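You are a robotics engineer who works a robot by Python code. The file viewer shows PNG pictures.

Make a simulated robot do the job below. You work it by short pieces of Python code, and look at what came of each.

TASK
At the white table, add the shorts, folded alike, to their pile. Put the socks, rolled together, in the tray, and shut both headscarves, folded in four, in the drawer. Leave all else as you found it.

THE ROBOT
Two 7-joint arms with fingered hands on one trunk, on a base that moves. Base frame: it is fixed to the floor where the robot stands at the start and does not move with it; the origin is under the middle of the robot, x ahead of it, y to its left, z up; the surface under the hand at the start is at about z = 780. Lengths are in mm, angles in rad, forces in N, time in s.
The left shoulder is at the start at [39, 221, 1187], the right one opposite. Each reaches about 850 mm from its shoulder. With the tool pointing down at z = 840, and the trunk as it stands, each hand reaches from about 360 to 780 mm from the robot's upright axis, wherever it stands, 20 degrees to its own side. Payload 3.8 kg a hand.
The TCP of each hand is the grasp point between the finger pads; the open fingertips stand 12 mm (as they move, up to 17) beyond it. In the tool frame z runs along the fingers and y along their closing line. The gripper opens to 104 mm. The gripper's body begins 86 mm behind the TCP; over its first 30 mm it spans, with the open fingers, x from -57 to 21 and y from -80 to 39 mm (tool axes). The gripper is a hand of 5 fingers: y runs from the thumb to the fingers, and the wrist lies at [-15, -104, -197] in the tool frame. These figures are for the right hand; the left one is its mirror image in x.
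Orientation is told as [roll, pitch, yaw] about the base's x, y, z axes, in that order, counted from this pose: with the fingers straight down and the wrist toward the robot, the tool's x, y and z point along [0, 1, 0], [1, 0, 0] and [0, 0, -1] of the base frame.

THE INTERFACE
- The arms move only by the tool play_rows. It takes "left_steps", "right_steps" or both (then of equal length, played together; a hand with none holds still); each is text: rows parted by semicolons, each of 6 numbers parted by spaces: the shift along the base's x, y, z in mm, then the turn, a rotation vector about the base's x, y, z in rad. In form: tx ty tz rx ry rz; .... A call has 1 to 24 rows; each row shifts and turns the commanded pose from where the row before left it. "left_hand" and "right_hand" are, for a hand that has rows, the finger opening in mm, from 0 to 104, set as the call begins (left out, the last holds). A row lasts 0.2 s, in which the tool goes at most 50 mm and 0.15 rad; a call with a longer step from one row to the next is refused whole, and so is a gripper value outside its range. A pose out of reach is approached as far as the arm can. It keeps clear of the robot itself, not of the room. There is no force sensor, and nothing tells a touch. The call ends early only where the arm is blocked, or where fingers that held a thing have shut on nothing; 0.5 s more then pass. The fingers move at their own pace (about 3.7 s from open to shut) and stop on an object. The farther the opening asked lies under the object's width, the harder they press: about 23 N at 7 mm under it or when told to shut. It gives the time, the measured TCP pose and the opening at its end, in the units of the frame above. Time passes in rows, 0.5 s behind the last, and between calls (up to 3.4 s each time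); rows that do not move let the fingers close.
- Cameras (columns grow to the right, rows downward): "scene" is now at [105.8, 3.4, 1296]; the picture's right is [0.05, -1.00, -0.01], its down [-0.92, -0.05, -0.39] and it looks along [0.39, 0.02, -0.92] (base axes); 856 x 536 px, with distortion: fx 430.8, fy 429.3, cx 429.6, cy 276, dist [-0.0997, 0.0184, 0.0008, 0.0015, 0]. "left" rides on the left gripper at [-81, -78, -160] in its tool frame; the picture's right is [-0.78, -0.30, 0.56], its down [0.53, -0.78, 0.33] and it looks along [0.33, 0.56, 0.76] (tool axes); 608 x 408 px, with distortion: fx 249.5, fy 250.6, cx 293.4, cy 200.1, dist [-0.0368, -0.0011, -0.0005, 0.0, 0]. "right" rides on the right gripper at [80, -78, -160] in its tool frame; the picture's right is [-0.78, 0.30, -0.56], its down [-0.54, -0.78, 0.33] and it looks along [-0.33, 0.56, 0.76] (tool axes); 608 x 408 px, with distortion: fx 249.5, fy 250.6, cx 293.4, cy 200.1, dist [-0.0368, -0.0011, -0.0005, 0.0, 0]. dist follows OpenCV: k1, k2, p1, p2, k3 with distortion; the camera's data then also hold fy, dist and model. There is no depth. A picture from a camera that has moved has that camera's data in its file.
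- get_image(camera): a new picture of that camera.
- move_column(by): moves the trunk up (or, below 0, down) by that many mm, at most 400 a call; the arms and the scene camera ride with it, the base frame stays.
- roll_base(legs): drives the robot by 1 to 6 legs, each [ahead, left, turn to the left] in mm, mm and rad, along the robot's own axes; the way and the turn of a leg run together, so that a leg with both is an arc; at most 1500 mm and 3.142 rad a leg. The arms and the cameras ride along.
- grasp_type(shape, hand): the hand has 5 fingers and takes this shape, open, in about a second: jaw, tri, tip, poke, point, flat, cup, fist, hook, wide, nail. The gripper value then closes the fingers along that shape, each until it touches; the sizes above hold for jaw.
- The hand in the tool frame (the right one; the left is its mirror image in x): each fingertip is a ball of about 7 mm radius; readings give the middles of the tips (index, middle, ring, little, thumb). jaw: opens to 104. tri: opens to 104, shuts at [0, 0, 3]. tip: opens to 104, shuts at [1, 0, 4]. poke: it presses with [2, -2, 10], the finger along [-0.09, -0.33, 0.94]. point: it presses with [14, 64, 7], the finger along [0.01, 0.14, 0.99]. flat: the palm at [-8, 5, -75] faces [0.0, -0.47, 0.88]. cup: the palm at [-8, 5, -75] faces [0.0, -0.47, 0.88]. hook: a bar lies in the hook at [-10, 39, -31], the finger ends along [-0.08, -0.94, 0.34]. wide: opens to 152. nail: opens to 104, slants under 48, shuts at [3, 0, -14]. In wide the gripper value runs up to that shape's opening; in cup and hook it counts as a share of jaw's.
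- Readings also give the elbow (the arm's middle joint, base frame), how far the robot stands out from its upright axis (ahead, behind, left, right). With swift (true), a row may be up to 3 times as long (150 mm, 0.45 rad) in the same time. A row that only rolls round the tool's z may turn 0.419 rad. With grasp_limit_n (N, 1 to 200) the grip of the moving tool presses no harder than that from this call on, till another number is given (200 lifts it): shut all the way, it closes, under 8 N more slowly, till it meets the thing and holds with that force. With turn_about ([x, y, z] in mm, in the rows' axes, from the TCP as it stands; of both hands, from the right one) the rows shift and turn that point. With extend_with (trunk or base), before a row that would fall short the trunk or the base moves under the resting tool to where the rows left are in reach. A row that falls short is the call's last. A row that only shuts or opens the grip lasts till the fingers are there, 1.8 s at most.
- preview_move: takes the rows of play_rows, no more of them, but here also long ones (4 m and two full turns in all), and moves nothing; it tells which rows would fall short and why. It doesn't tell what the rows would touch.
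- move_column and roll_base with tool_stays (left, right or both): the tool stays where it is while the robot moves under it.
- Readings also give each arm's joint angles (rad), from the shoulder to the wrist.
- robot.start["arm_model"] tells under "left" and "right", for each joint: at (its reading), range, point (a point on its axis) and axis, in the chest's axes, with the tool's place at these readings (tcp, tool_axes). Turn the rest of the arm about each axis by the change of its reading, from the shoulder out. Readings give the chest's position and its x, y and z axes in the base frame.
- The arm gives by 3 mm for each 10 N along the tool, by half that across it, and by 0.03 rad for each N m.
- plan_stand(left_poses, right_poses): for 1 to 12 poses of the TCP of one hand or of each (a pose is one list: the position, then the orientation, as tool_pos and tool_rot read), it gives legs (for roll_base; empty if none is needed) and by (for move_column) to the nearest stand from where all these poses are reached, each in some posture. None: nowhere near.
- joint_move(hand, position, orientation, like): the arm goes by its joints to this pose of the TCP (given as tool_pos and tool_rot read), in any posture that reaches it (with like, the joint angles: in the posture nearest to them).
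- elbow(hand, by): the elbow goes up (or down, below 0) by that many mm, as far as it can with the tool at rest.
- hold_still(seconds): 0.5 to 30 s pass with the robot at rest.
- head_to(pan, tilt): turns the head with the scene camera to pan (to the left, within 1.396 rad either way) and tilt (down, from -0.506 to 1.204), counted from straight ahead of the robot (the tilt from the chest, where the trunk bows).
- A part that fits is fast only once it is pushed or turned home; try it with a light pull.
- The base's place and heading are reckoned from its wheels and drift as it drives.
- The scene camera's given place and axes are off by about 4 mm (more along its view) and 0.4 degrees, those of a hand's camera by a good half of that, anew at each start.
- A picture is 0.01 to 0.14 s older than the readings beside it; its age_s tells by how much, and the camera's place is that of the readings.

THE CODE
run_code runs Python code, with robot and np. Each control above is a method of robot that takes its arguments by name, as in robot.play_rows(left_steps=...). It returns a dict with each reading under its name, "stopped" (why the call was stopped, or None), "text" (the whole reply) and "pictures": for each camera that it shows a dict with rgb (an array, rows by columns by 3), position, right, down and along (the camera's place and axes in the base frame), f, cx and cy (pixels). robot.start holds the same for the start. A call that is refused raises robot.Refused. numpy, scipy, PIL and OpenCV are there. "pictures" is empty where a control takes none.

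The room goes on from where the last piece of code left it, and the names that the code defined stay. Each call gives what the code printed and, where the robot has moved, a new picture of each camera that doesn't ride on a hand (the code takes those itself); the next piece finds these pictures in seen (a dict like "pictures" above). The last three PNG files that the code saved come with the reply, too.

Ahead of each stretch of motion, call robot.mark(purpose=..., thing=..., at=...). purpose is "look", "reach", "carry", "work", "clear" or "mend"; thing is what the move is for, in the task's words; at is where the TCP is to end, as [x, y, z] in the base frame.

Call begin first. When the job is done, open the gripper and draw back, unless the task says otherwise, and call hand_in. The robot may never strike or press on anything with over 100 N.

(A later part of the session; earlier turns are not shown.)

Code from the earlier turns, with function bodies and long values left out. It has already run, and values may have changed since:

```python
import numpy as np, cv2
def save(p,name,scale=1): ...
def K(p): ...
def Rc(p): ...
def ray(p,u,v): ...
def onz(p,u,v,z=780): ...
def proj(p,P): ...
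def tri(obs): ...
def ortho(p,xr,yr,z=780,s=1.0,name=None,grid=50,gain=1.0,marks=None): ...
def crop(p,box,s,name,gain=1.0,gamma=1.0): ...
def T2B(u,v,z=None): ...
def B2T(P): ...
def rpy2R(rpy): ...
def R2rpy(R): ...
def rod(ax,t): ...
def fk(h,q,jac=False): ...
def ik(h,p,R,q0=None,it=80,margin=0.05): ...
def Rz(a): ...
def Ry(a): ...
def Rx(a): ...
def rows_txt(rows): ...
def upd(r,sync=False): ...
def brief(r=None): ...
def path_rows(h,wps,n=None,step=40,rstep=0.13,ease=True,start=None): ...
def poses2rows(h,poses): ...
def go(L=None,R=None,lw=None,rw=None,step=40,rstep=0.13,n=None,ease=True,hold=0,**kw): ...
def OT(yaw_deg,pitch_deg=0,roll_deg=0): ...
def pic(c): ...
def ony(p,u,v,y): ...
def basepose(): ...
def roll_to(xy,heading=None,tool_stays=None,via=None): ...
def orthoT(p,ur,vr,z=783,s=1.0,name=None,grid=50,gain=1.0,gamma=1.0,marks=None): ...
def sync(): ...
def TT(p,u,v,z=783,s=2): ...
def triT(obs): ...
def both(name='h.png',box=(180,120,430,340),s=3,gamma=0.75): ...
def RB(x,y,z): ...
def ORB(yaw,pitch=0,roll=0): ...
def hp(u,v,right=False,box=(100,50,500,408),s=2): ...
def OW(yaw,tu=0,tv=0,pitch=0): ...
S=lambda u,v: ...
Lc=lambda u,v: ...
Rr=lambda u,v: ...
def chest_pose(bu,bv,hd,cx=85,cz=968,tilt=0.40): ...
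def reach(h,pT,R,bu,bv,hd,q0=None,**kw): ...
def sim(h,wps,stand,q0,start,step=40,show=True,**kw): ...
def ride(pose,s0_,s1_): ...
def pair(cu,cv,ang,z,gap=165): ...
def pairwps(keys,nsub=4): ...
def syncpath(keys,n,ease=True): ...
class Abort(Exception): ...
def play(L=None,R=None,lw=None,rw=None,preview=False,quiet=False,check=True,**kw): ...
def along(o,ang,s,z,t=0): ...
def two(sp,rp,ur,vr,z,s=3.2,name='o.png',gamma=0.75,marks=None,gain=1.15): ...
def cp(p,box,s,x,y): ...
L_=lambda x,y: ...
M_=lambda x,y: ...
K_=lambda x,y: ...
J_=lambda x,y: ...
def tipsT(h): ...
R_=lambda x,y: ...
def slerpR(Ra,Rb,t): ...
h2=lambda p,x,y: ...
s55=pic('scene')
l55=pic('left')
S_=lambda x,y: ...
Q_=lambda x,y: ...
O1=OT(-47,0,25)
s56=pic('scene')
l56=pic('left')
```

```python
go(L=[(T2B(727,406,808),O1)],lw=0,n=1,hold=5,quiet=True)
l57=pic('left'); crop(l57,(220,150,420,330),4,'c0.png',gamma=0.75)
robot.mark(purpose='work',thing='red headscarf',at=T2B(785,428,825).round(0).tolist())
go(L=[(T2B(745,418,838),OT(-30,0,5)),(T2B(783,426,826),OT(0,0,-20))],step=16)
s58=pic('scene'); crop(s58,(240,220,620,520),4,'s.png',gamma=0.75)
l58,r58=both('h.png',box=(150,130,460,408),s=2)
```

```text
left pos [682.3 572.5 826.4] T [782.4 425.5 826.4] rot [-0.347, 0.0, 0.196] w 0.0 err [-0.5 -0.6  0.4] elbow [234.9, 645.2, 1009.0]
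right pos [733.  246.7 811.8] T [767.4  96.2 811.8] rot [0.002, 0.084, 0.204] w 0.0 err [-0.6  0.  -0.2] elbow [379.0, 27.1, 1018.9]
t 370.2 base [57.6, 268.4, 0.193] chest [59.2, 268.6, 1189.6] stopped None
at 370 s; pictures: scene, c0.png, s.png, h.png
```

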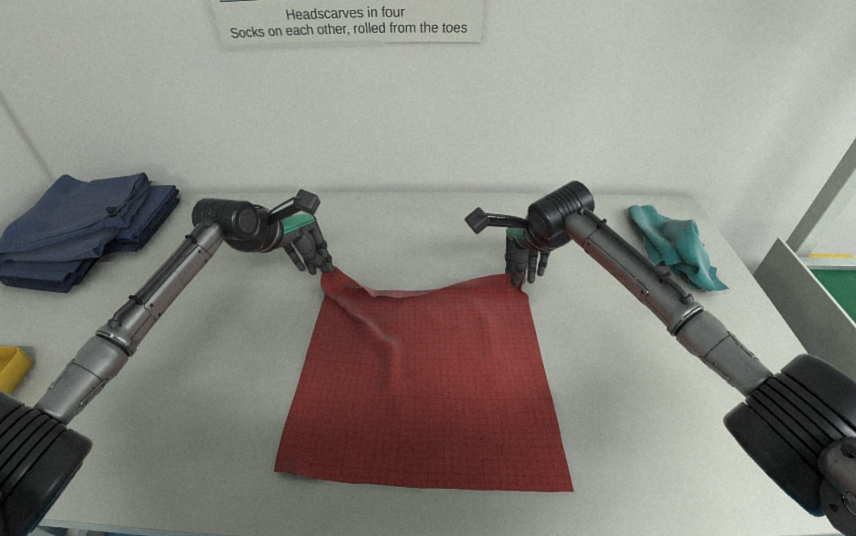

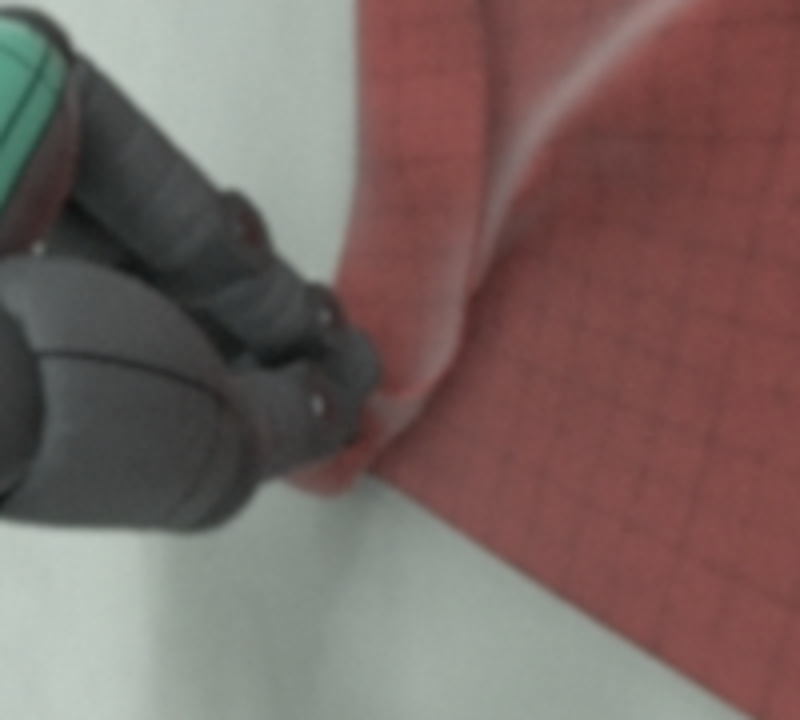

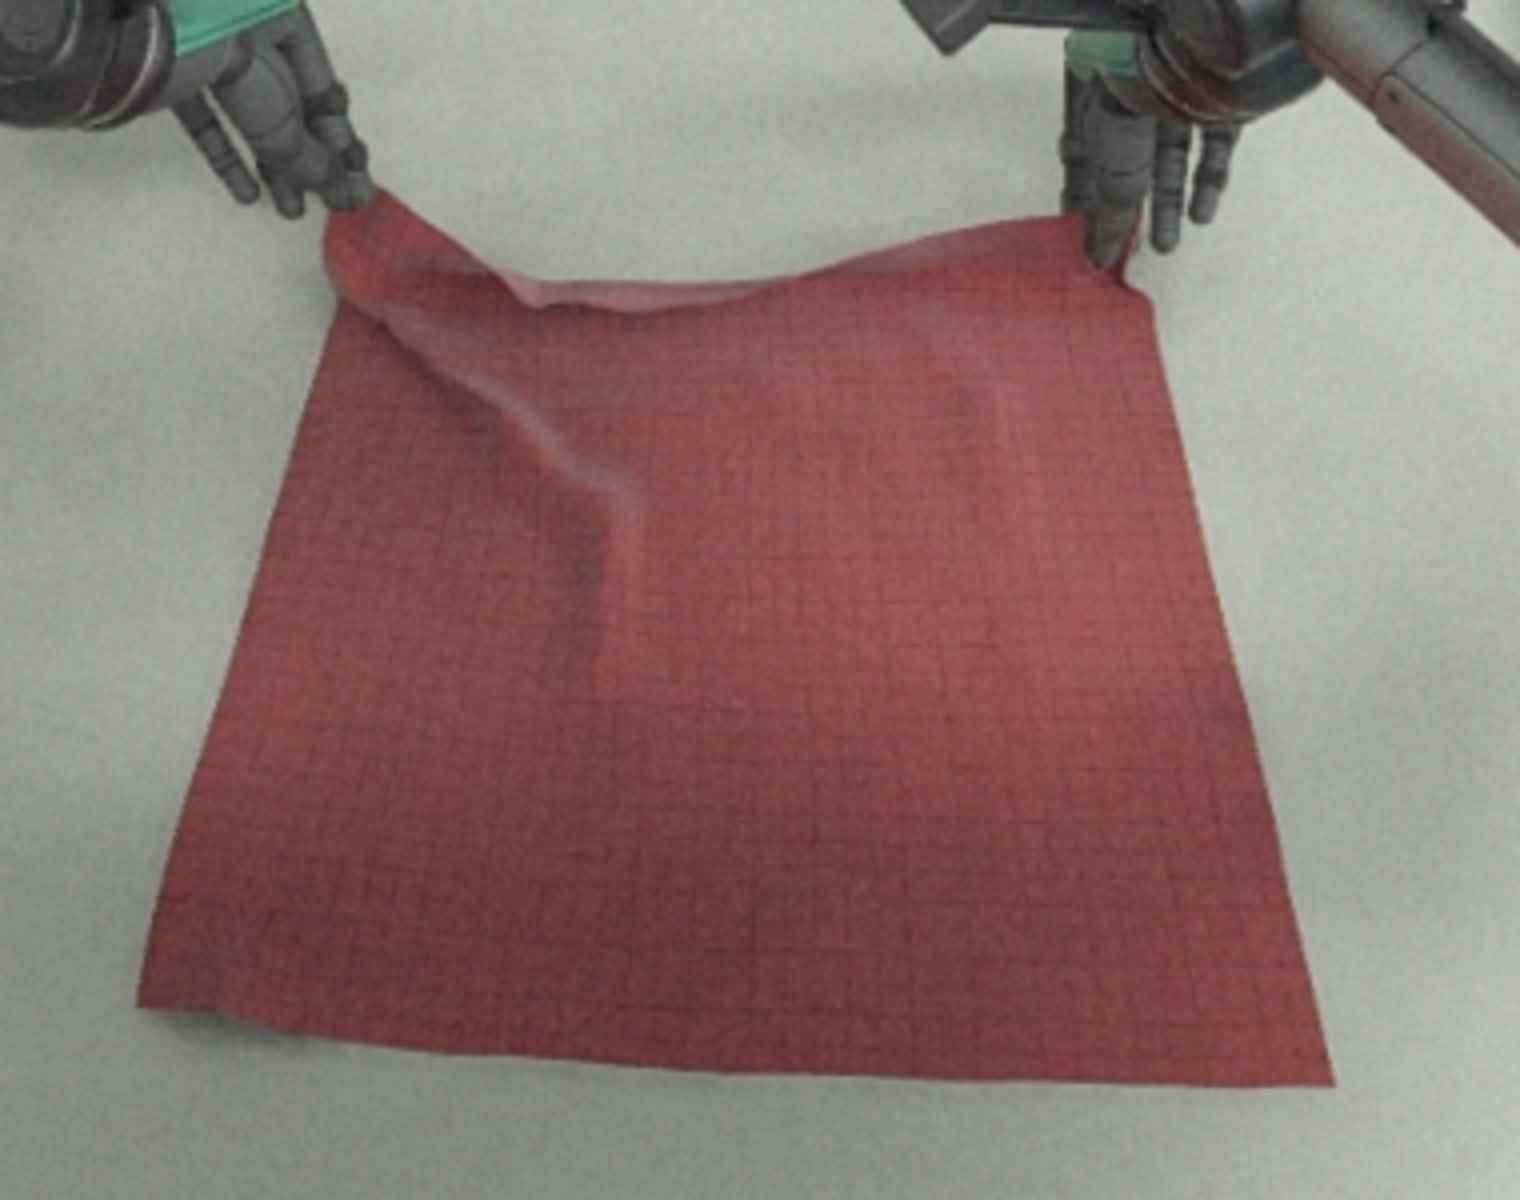

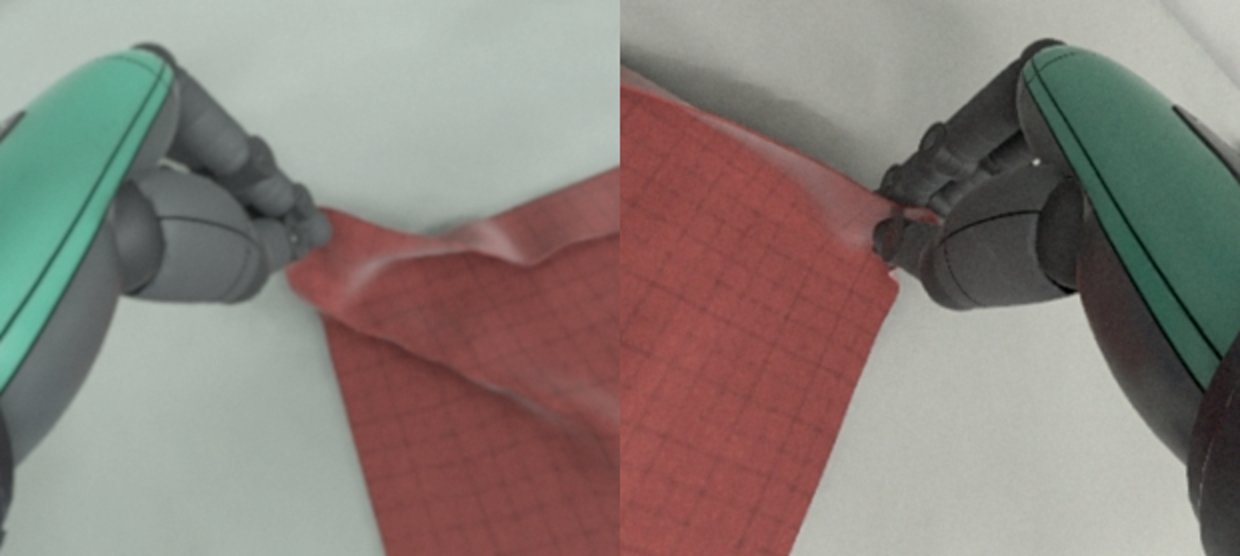

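```python
def P_(p,box,s,x,y,z=782): 
    _,a,b=cp(p,box,s,x,y); return B2T(onz(p,a,b,z))[:2].round(1)
BL=P_(s58,(240,220),4,137,1007,786); BR=P_(s58,(240,220),4,1335,1086)
print(BL,BR,np.linalg.norm(BL-BR))
orthoT(s58,(400,860),(30,490),z=782,s=2.4,name='o.png',gamma=.75,grid=25)
```

```text
[452.5 443.1] [426.3  72.8] 371.22571301029245
at 370 s; pictures: o.png
```

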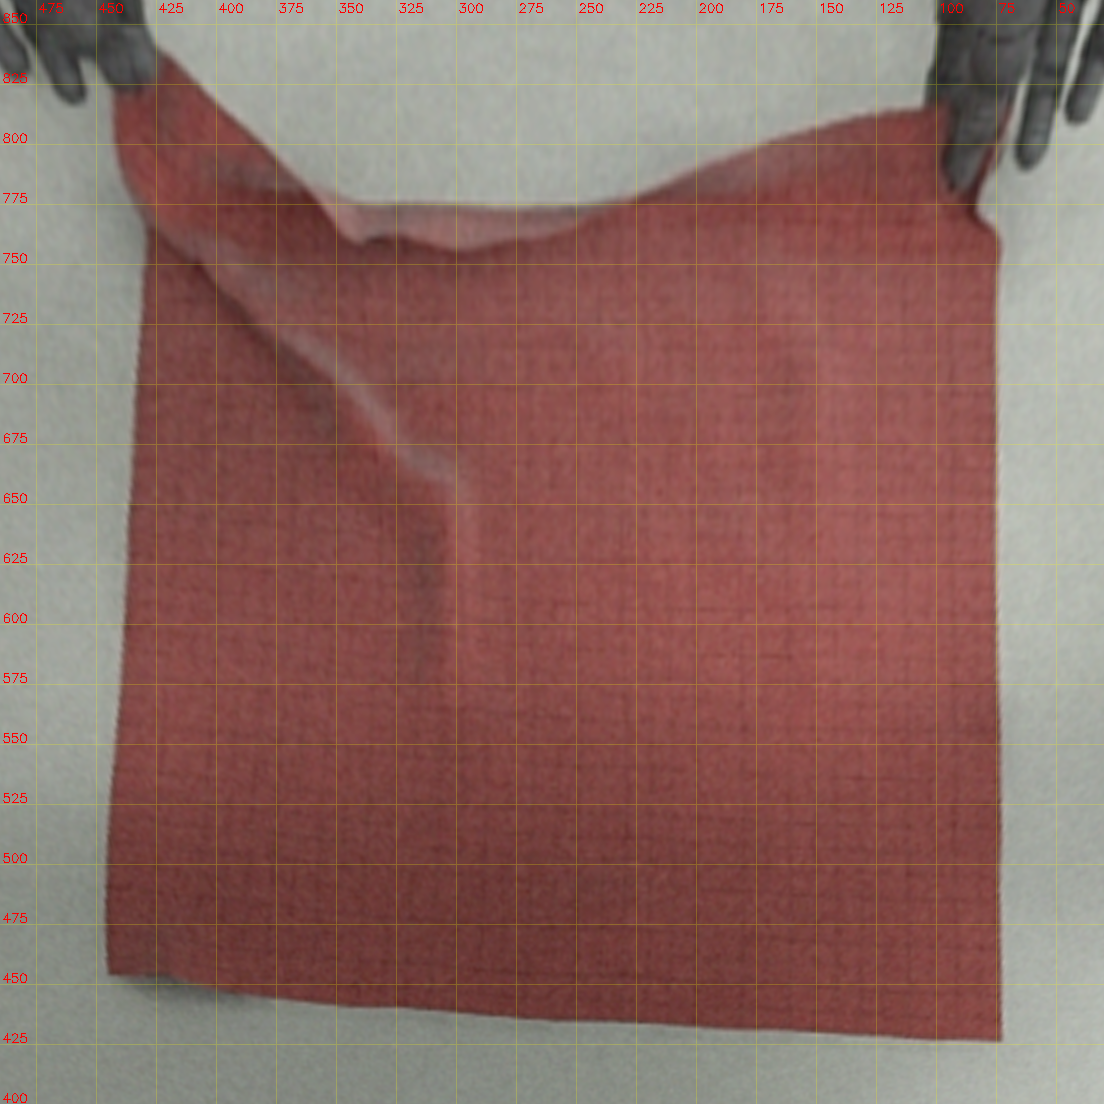

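```python
robot.mark(purpose='work',thing='red headscarf',at=T2B(446,88,800).round(0).tolist())
go(L=[(T2B(810,436,824),OT(3,0,-18))],R=[(T2B(778,91,818),OT(3,-5,0))],step=12)
s59=pic('scene'); orthoT(s59,(400,880),(30,490),z=782,s=2.2,name='o.png',gamma=.75,grid=25)
l59,r59=both('h.png',box=(150,130,460,408),s=2)
```

```text
left pos [706.7 587.7 825. ] T [809.4 435.6 825. ] rot [-0.314, 0.002, 0.253] w 0.0 err [-0.5 -0.5  1. ] elbow [257.8, 631.0, 1023.3]
right pos [743.7 244.  817.9] T [777.4  91.4 817.9] rot [0.003, 0.086, 0.257] w 0.0 err [-0.7  0.2 -0.1] elbow [384.1, 31.0, 1026.2]
t 371.6 base [57.6, 268.4, 0.193] chest [59.1, 268.6, 1189.6] stopped None
at 373 s; pictures: scene, o.png, h.png
```

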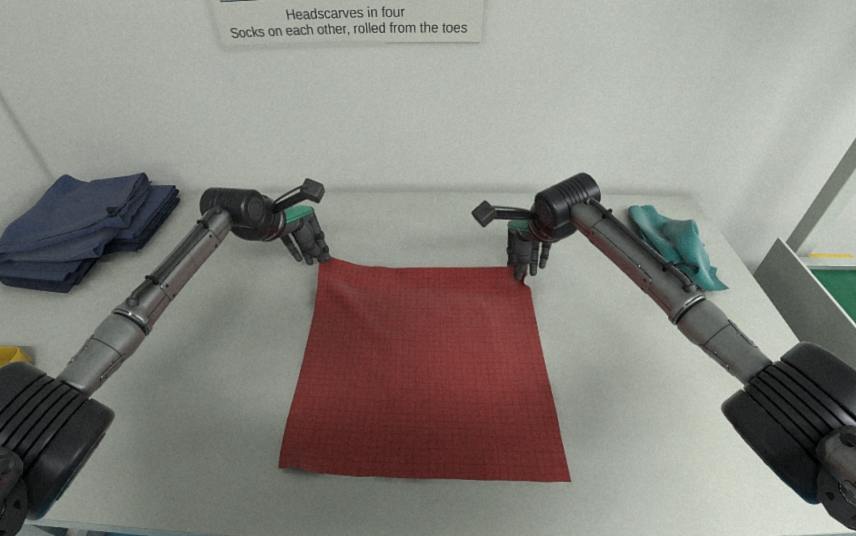

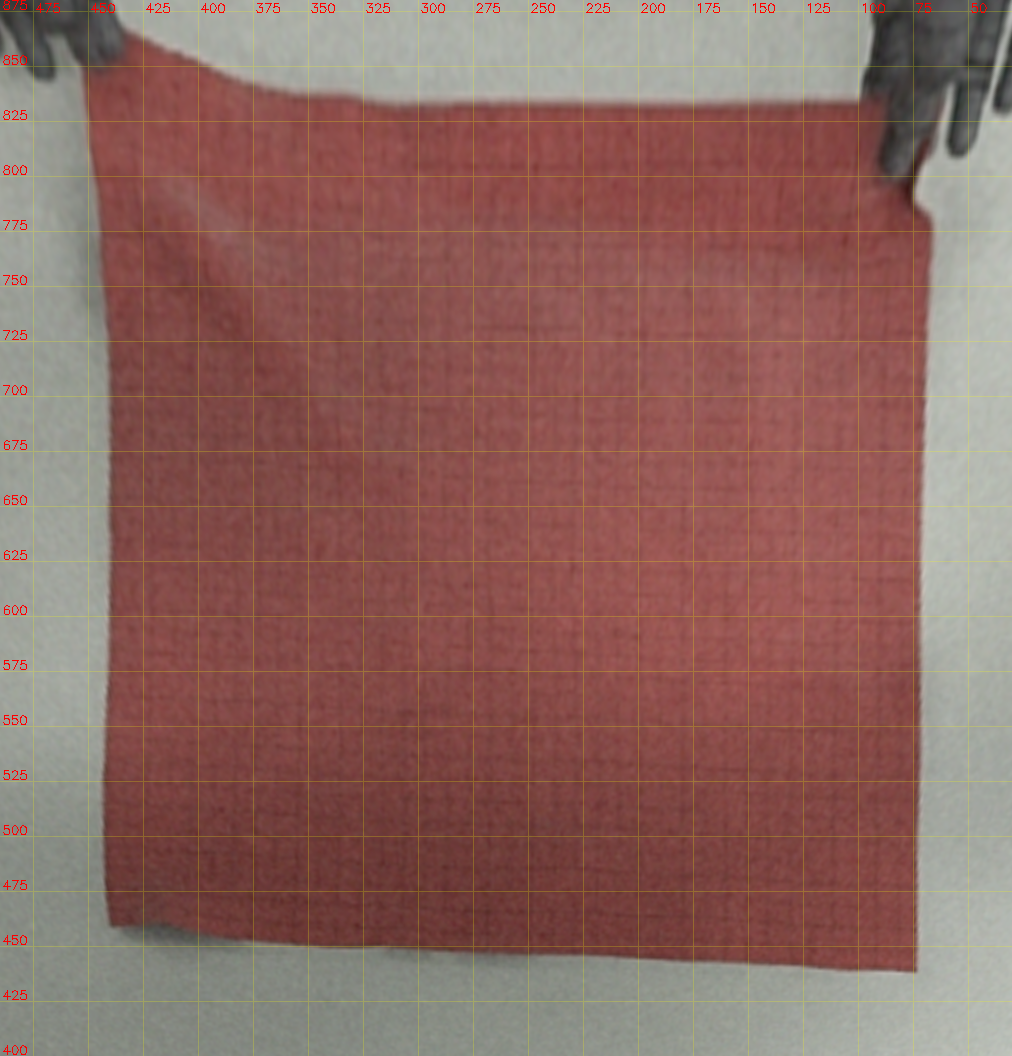

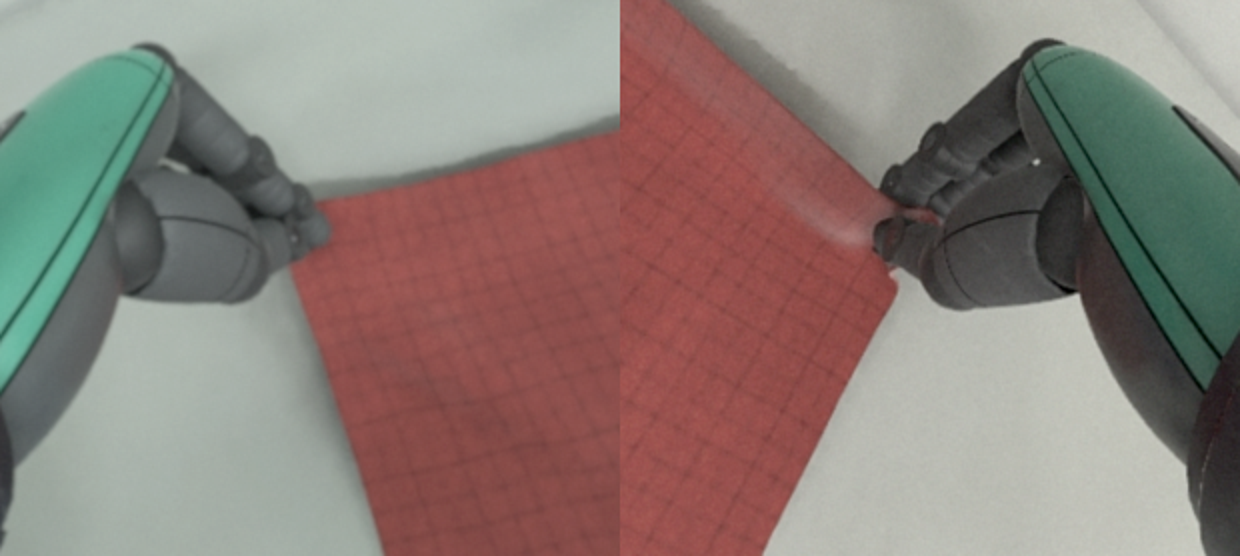

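```python
wl=[(T2B(740,436,905),OT(3,3,-18)),(T2B(645,436,965),OT(3,12,-18)),(T2B(550,436,905),OT(3,25,-16)),(T2B(482,436,830),OT(3,33,-14))]
wr=[(T2B(712,91,895),OT(3,0,0)),(T2B(622,90,955),OT(3,12,0)),(T2B(535,90,898),OT(3,25,0)),(T2B(472,90,828),OT(3,33,0))]
go(L=wl,R=wr,step=28)
upd(robot.head_to(pan=0.0,tilt=0.95))
s60=pic('scene'); save(s60,'s.png',2)
l60,r60=both('h.png',box=(150,100,480,408),s=2)
```

```text
left pos [384.8 523.  830.6] T [481.  436.1 830.6] rot [-0.241, -0.578, 0.252] w 0.0 err [-1.  -0.1  0.6] elbow [-121.0, 635.2, 998.9]
right pos [443.  182.7 828.4] T [470.5  91.  828.4] rot [-0.001, -0.577, 0.257] w 0.0 err [-1.7  0.7  0.4] elbow [169.0, -186.0, 1025.8]
t 380.9 base [57.6, 268.4, 0.193] chest [59.2, 269.0, 1188.2] stopped None
at 382 s; pictures: scene, s.png, h.png
```

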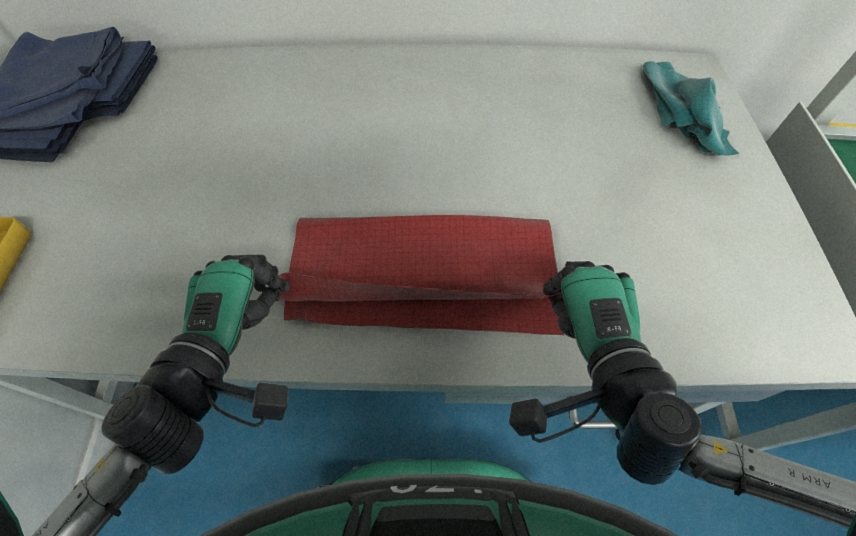

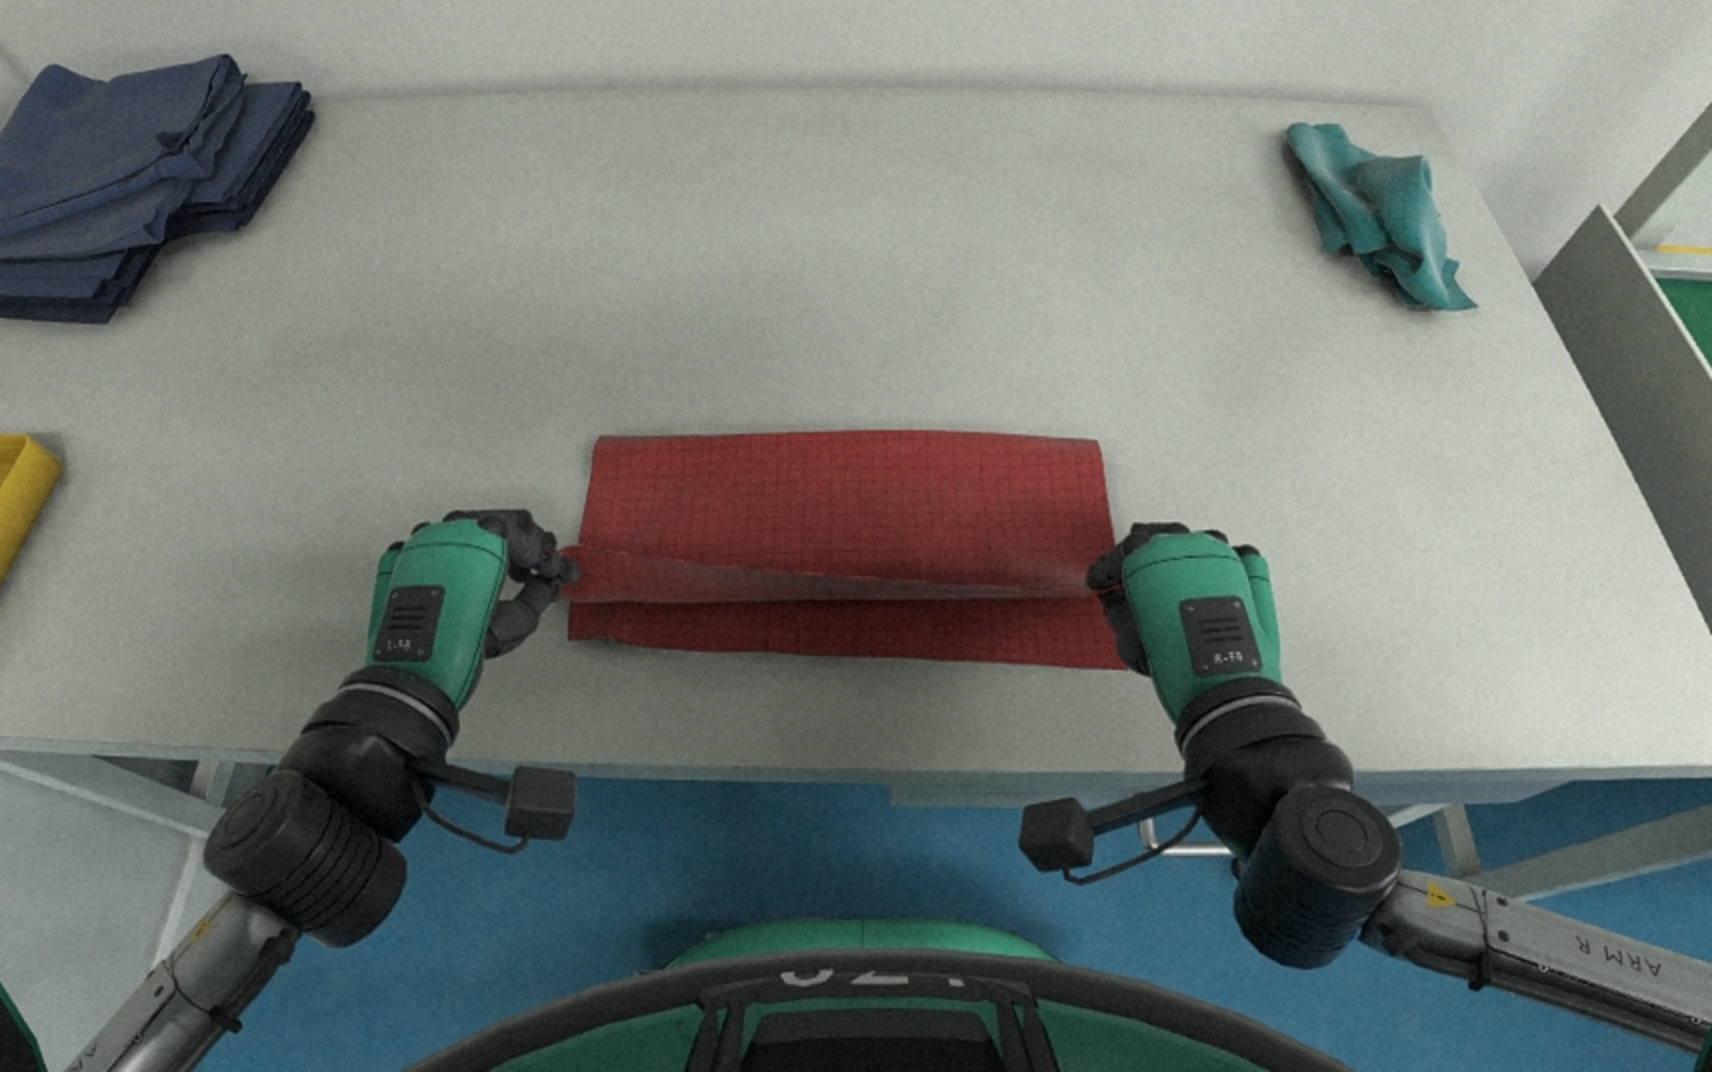

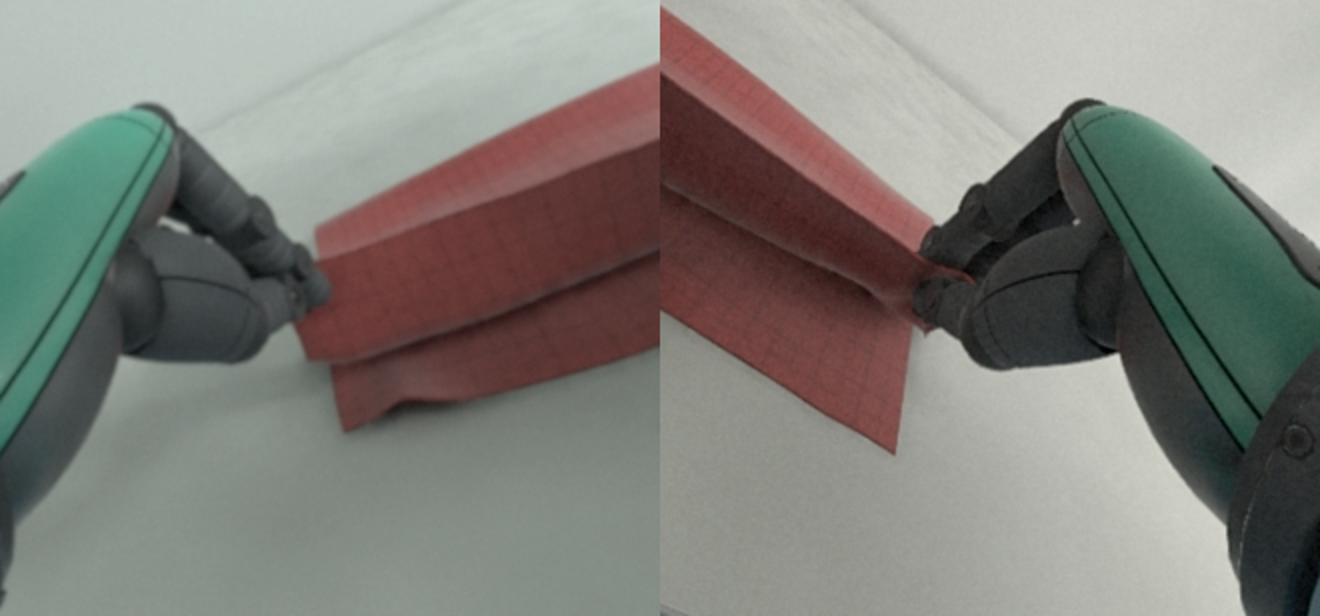

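```python
for nm,x,y,z in [('BL',568,639,783),('creaseL',598,438,790),('creaseM',880,431,790),('creaseR',1098,441,790),('nearM',850,658,782),('nearR',1122,668,782)]:
    print(nm,P_(s60,(0,0),2,x,y,z))
print('BL hand',P_(l60,(150,100),2,344,433,781),'BR hand',P_(r60,(150,100),2,895-660,455,783))
print(triT([cp(l60,(150,100),2,344,433),cp(s60,(0,0),2,568,639)]))
print(tipsT('left'),tipsT('right'))
crop(l60,(250,190,390,330),7,'c0.png',gamma=0.7); crop(r60,(210,190,350,340),7,'c1.png',gamma=0.7)
```

```text
BL [459.2 441.1]
creaseL [620.6 442. ]
creaseM [623.6 230.7]
creaseR [613.2  68.6]
nearM [444.7 254.1]
nearR [435.1  77.6]
BL hand [455.6 440.3] BR hand [436.   74.3]
(array([464.2, 444.5, 771.4]), array([0.8, 0.8]))
[[479.1 429.3 828.2]
 [490.1 443.1 825.1]
 [482.2 463.2 824.8]
 [479.1 480.7 832.7]
 [481.6 438.5 828.3]] [[476.4  97.4 827. ]
 [475.8  78.4 825.6]
 [471.4  63.4 828.8]
 [467.4  48.7 839.8]
 [468.5  90.7 824.8]]
at 382 s; pictures: c0.png, c1.png
```

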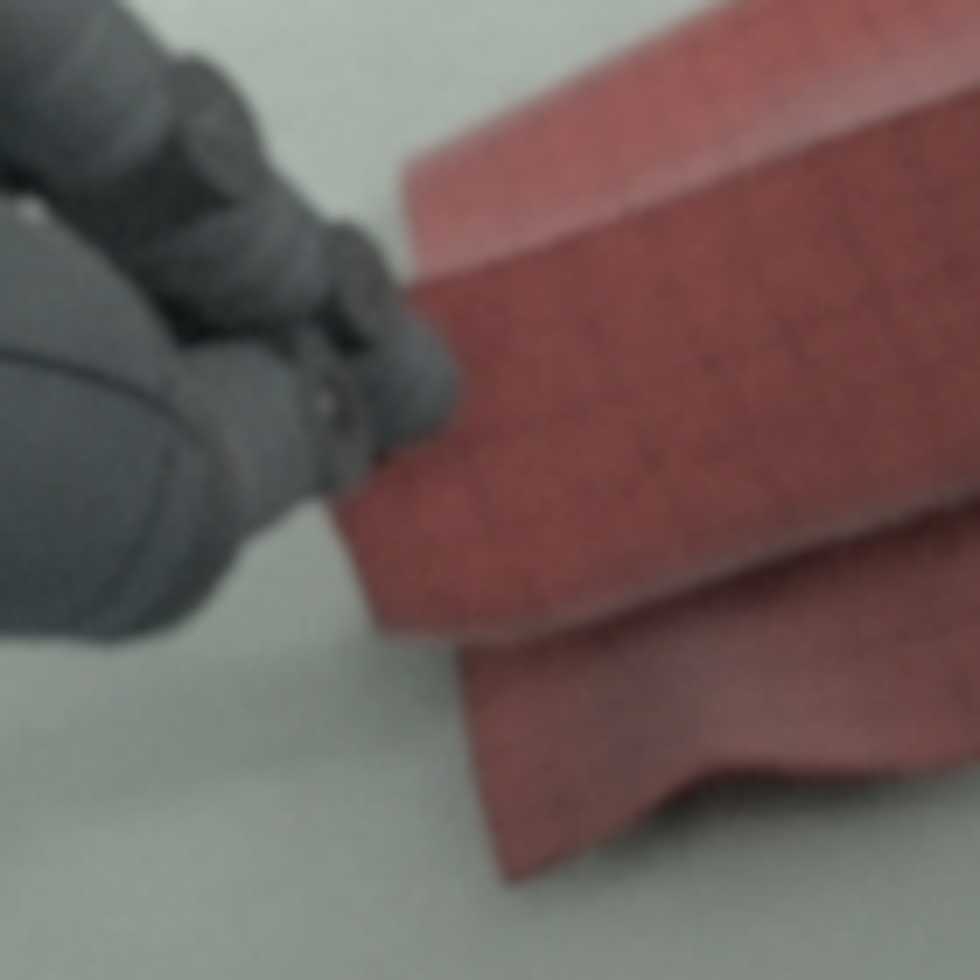

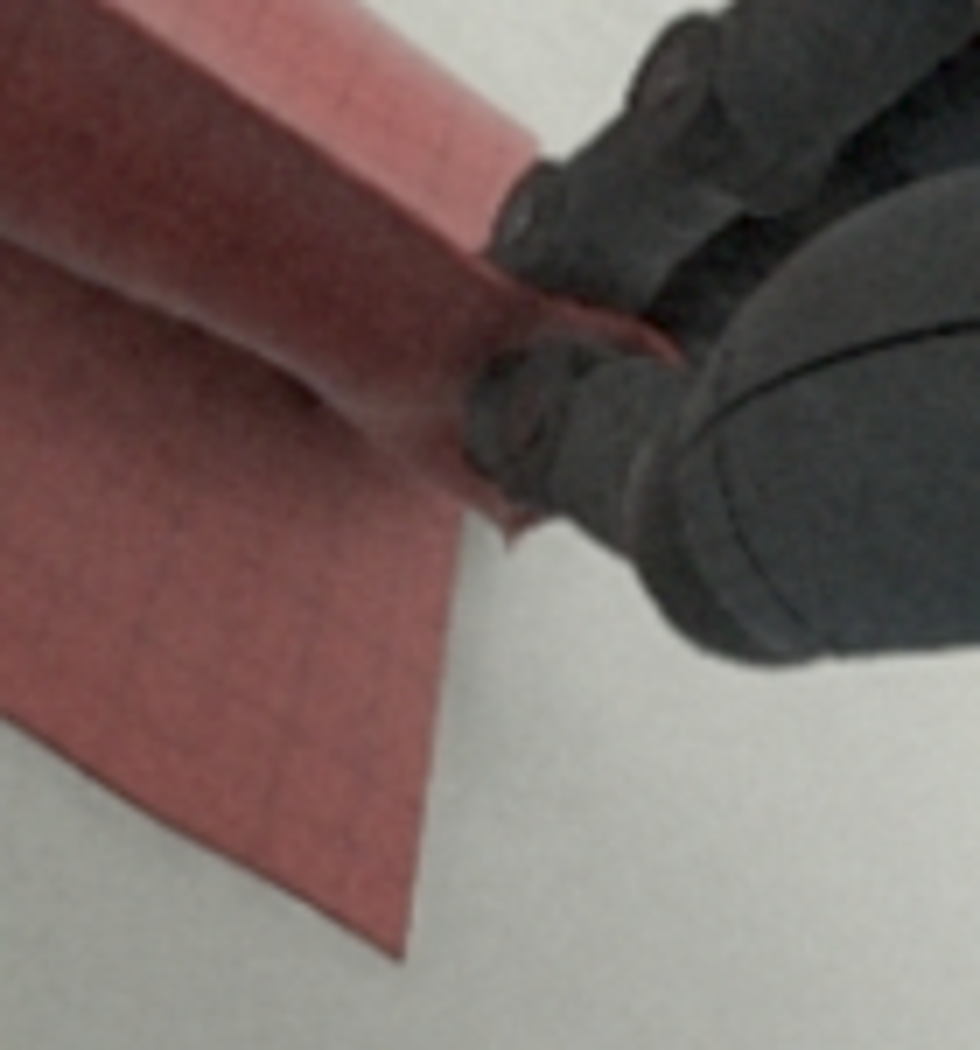

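```python
robot.mark(purpose='mend',thing='red headscarf',at=T2B(470,90,812).round(0).tolist())
wl=[(T2B(560,436,890),OT(3,28,-16)),(T2B(655,436,938),OT(3,22,-16))]
wr=[(T2B(545,90,890),OT(3,28,0)),(T2B(626,90,942),OT(3,22,0))]
go(L=wl,R=wr,step=32)
wl=[(T2B(590,436,890),OT(3,30,-16))]
wr=[(T2B(570,90,893),OT(3,30,0))]
go(L=wl,R=wr,step=25)
s61=pic('scene'); save(s61,'s.png',2)
l61,r61=both('h.png',box=(150,100,480,408),s=2)
```

```text
left pos [554.6 556.8 938.3] T [654.2 435.5 938.3] rot [-0.276, -0.386, 0.251] w 0.0 err [-0.7 -0.6  0.3] elbow [86.9, 726.9, 1010.1]
right pos [594.7 213.5 942.3] T [625.3  91.1 942.3] rot [0.002, -0.384, 0.251] w 0.0 err [-0.9  0.9  0.3] elbow [285.1, -128.1, 1012.1]
t 384.2 base [57.6, 268.4, 0.193] chest [58.9, 268.9, 1188.7] stopped None
left pos [490.6 544.3 890.7] T [589.  436.  890.7] rot [-0.283, -0.522, 0.249] w 0.0 err [-1.  -0.2  0.7] elbow [2.0, 715.1, 1001.1]
right pos [539.7 201.9 893.6] T [569.1  90.7 893.6] rot [-0.003, -0.518, 0.255] w 0.0 err [-1.1  0.5  0.6] elbow [226.0, -160.0, 1009.9]
t 386.0 base [57.6, 268.4, 0.193] chest [59.0, 268.9, 1189.3] stopped None
at 387 s; pictures: scene, s.png, h.png
```

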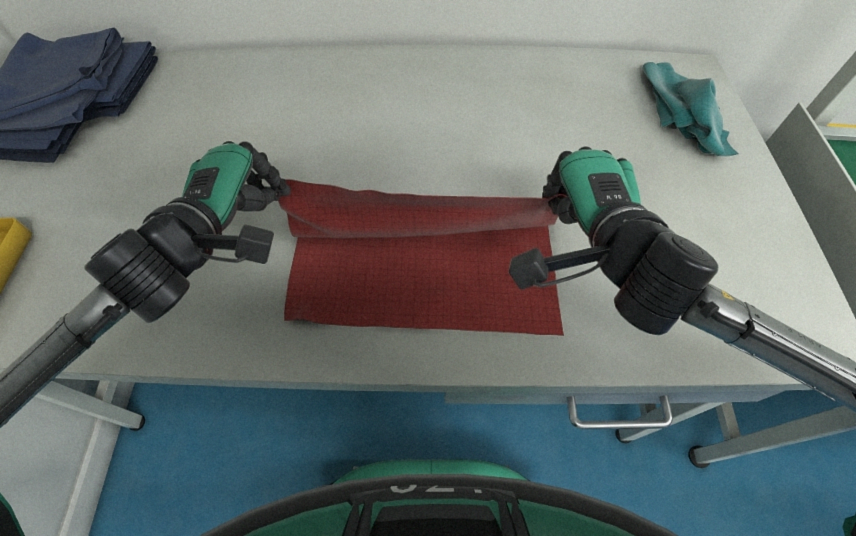

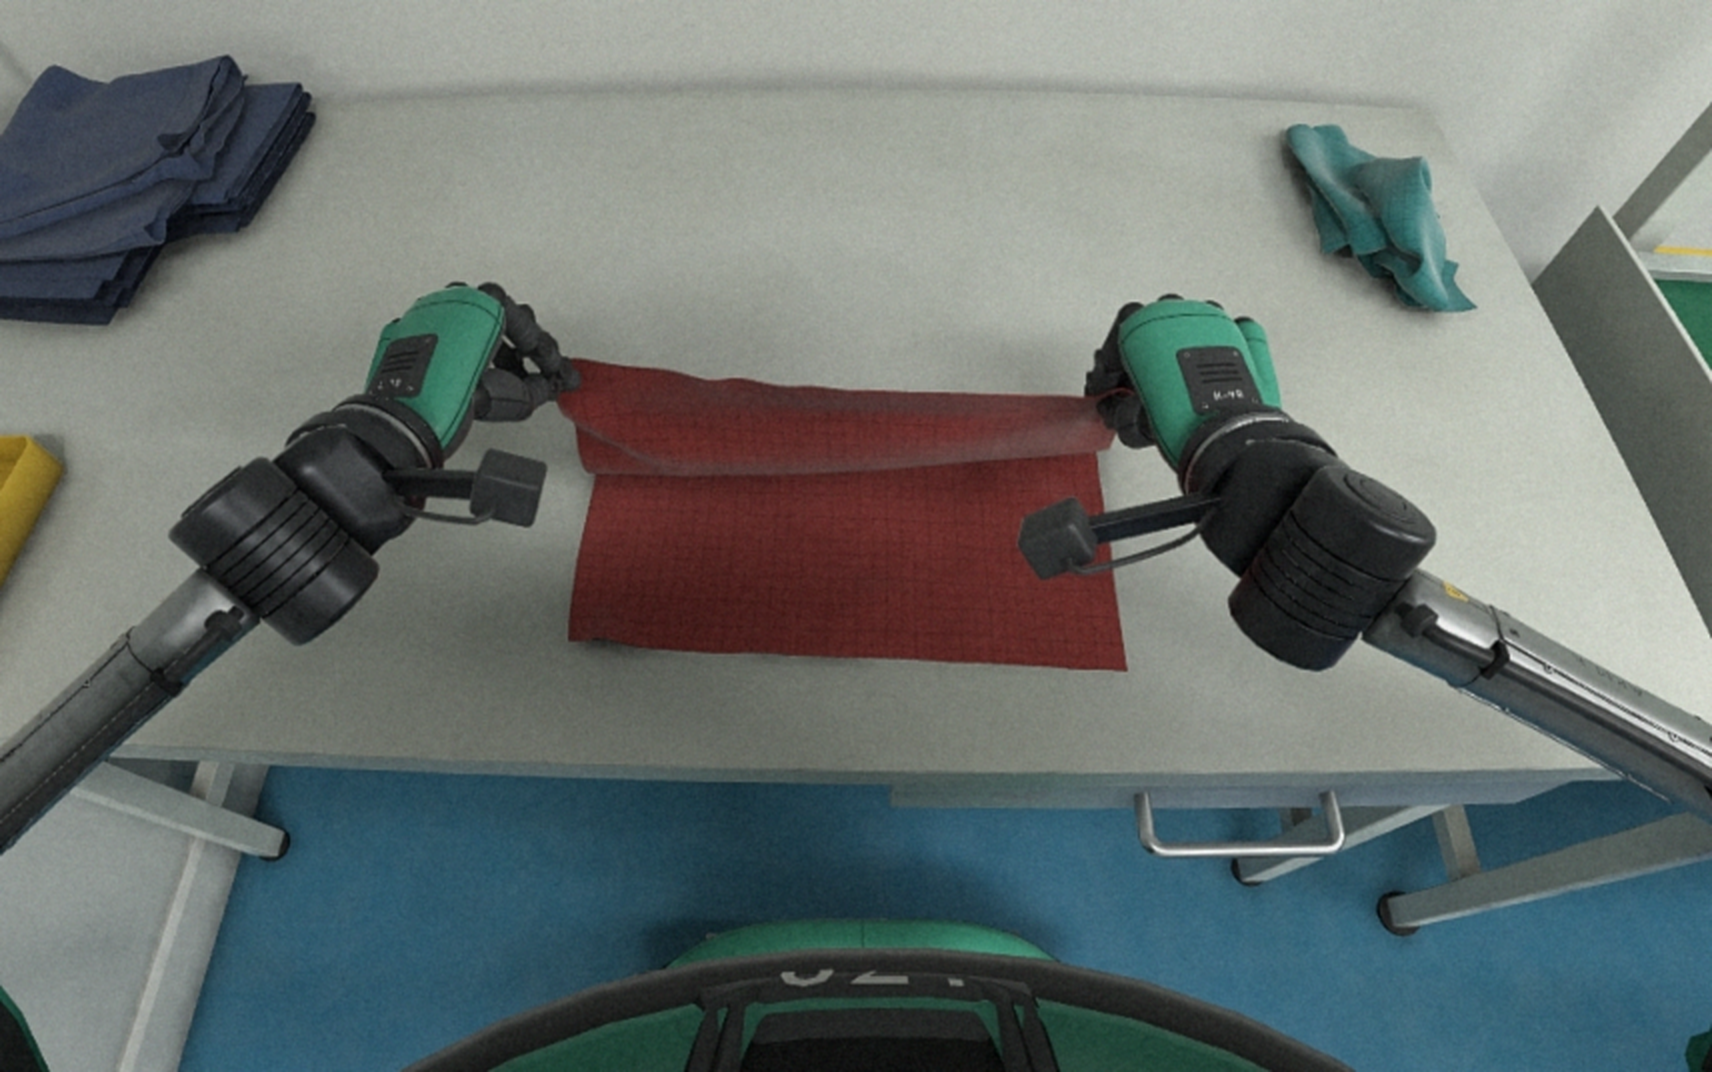

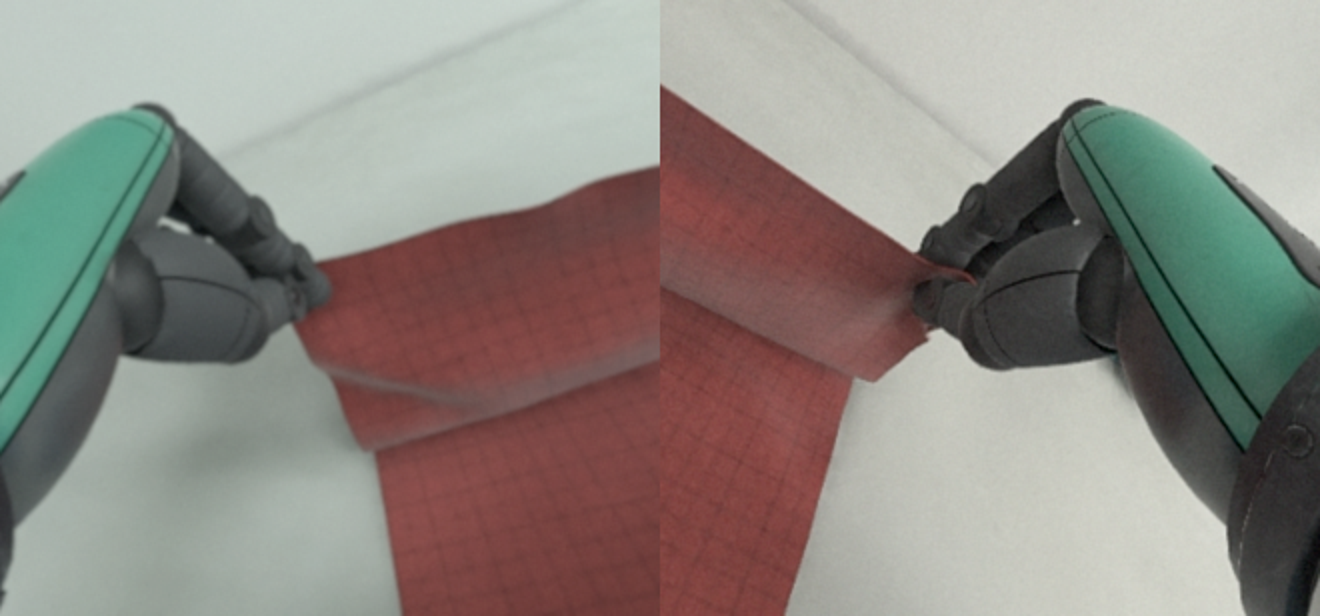

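```python
robot.mark(purpose='work',thing='red headscarf',at=T2B(458,90,806).round(0).tolist())
wl=[(T2B(520,436,845),OT(3,35,-15)),(T2B(470,436,812),OT(3,40,-12))]
wr=[(T2B(505,90,845),OT(3,35,0)),(T2B(460,90,810),OT(3,40,0))]
go(L=wl,R=wr,step=22)
s62=pic('scene'); orthoT(s62,(400,680),(30,490),z=783,s=3,name='o.png',gamma=.75,grid=25)
l62,r62=both('h.png',box=(150,100,480,408),s=2)
```

```text
left pos [373.2 521.2 812.1] T [469.3 436.7 812.1] rot [-0.207, -0.698, 0.255] w 0.0 err [-0.8  0.5  0.1] elbow [-153.1, 517.1, 981.2]
right pos [432.1 180.5 810.9] T [459.3  91.1 810.9] rot [-0.003, -0.7, 0.258] w 0.0 err [-0.9  0.9  0.9] elbow [148.1, -179.9, 1015.1]
t 389.9 base [57.6, 268.4, 0.193] chest [59.2, 268.8, 1188.4] stopped None
at 390 s; pictures: scene, o.png, h.png
```

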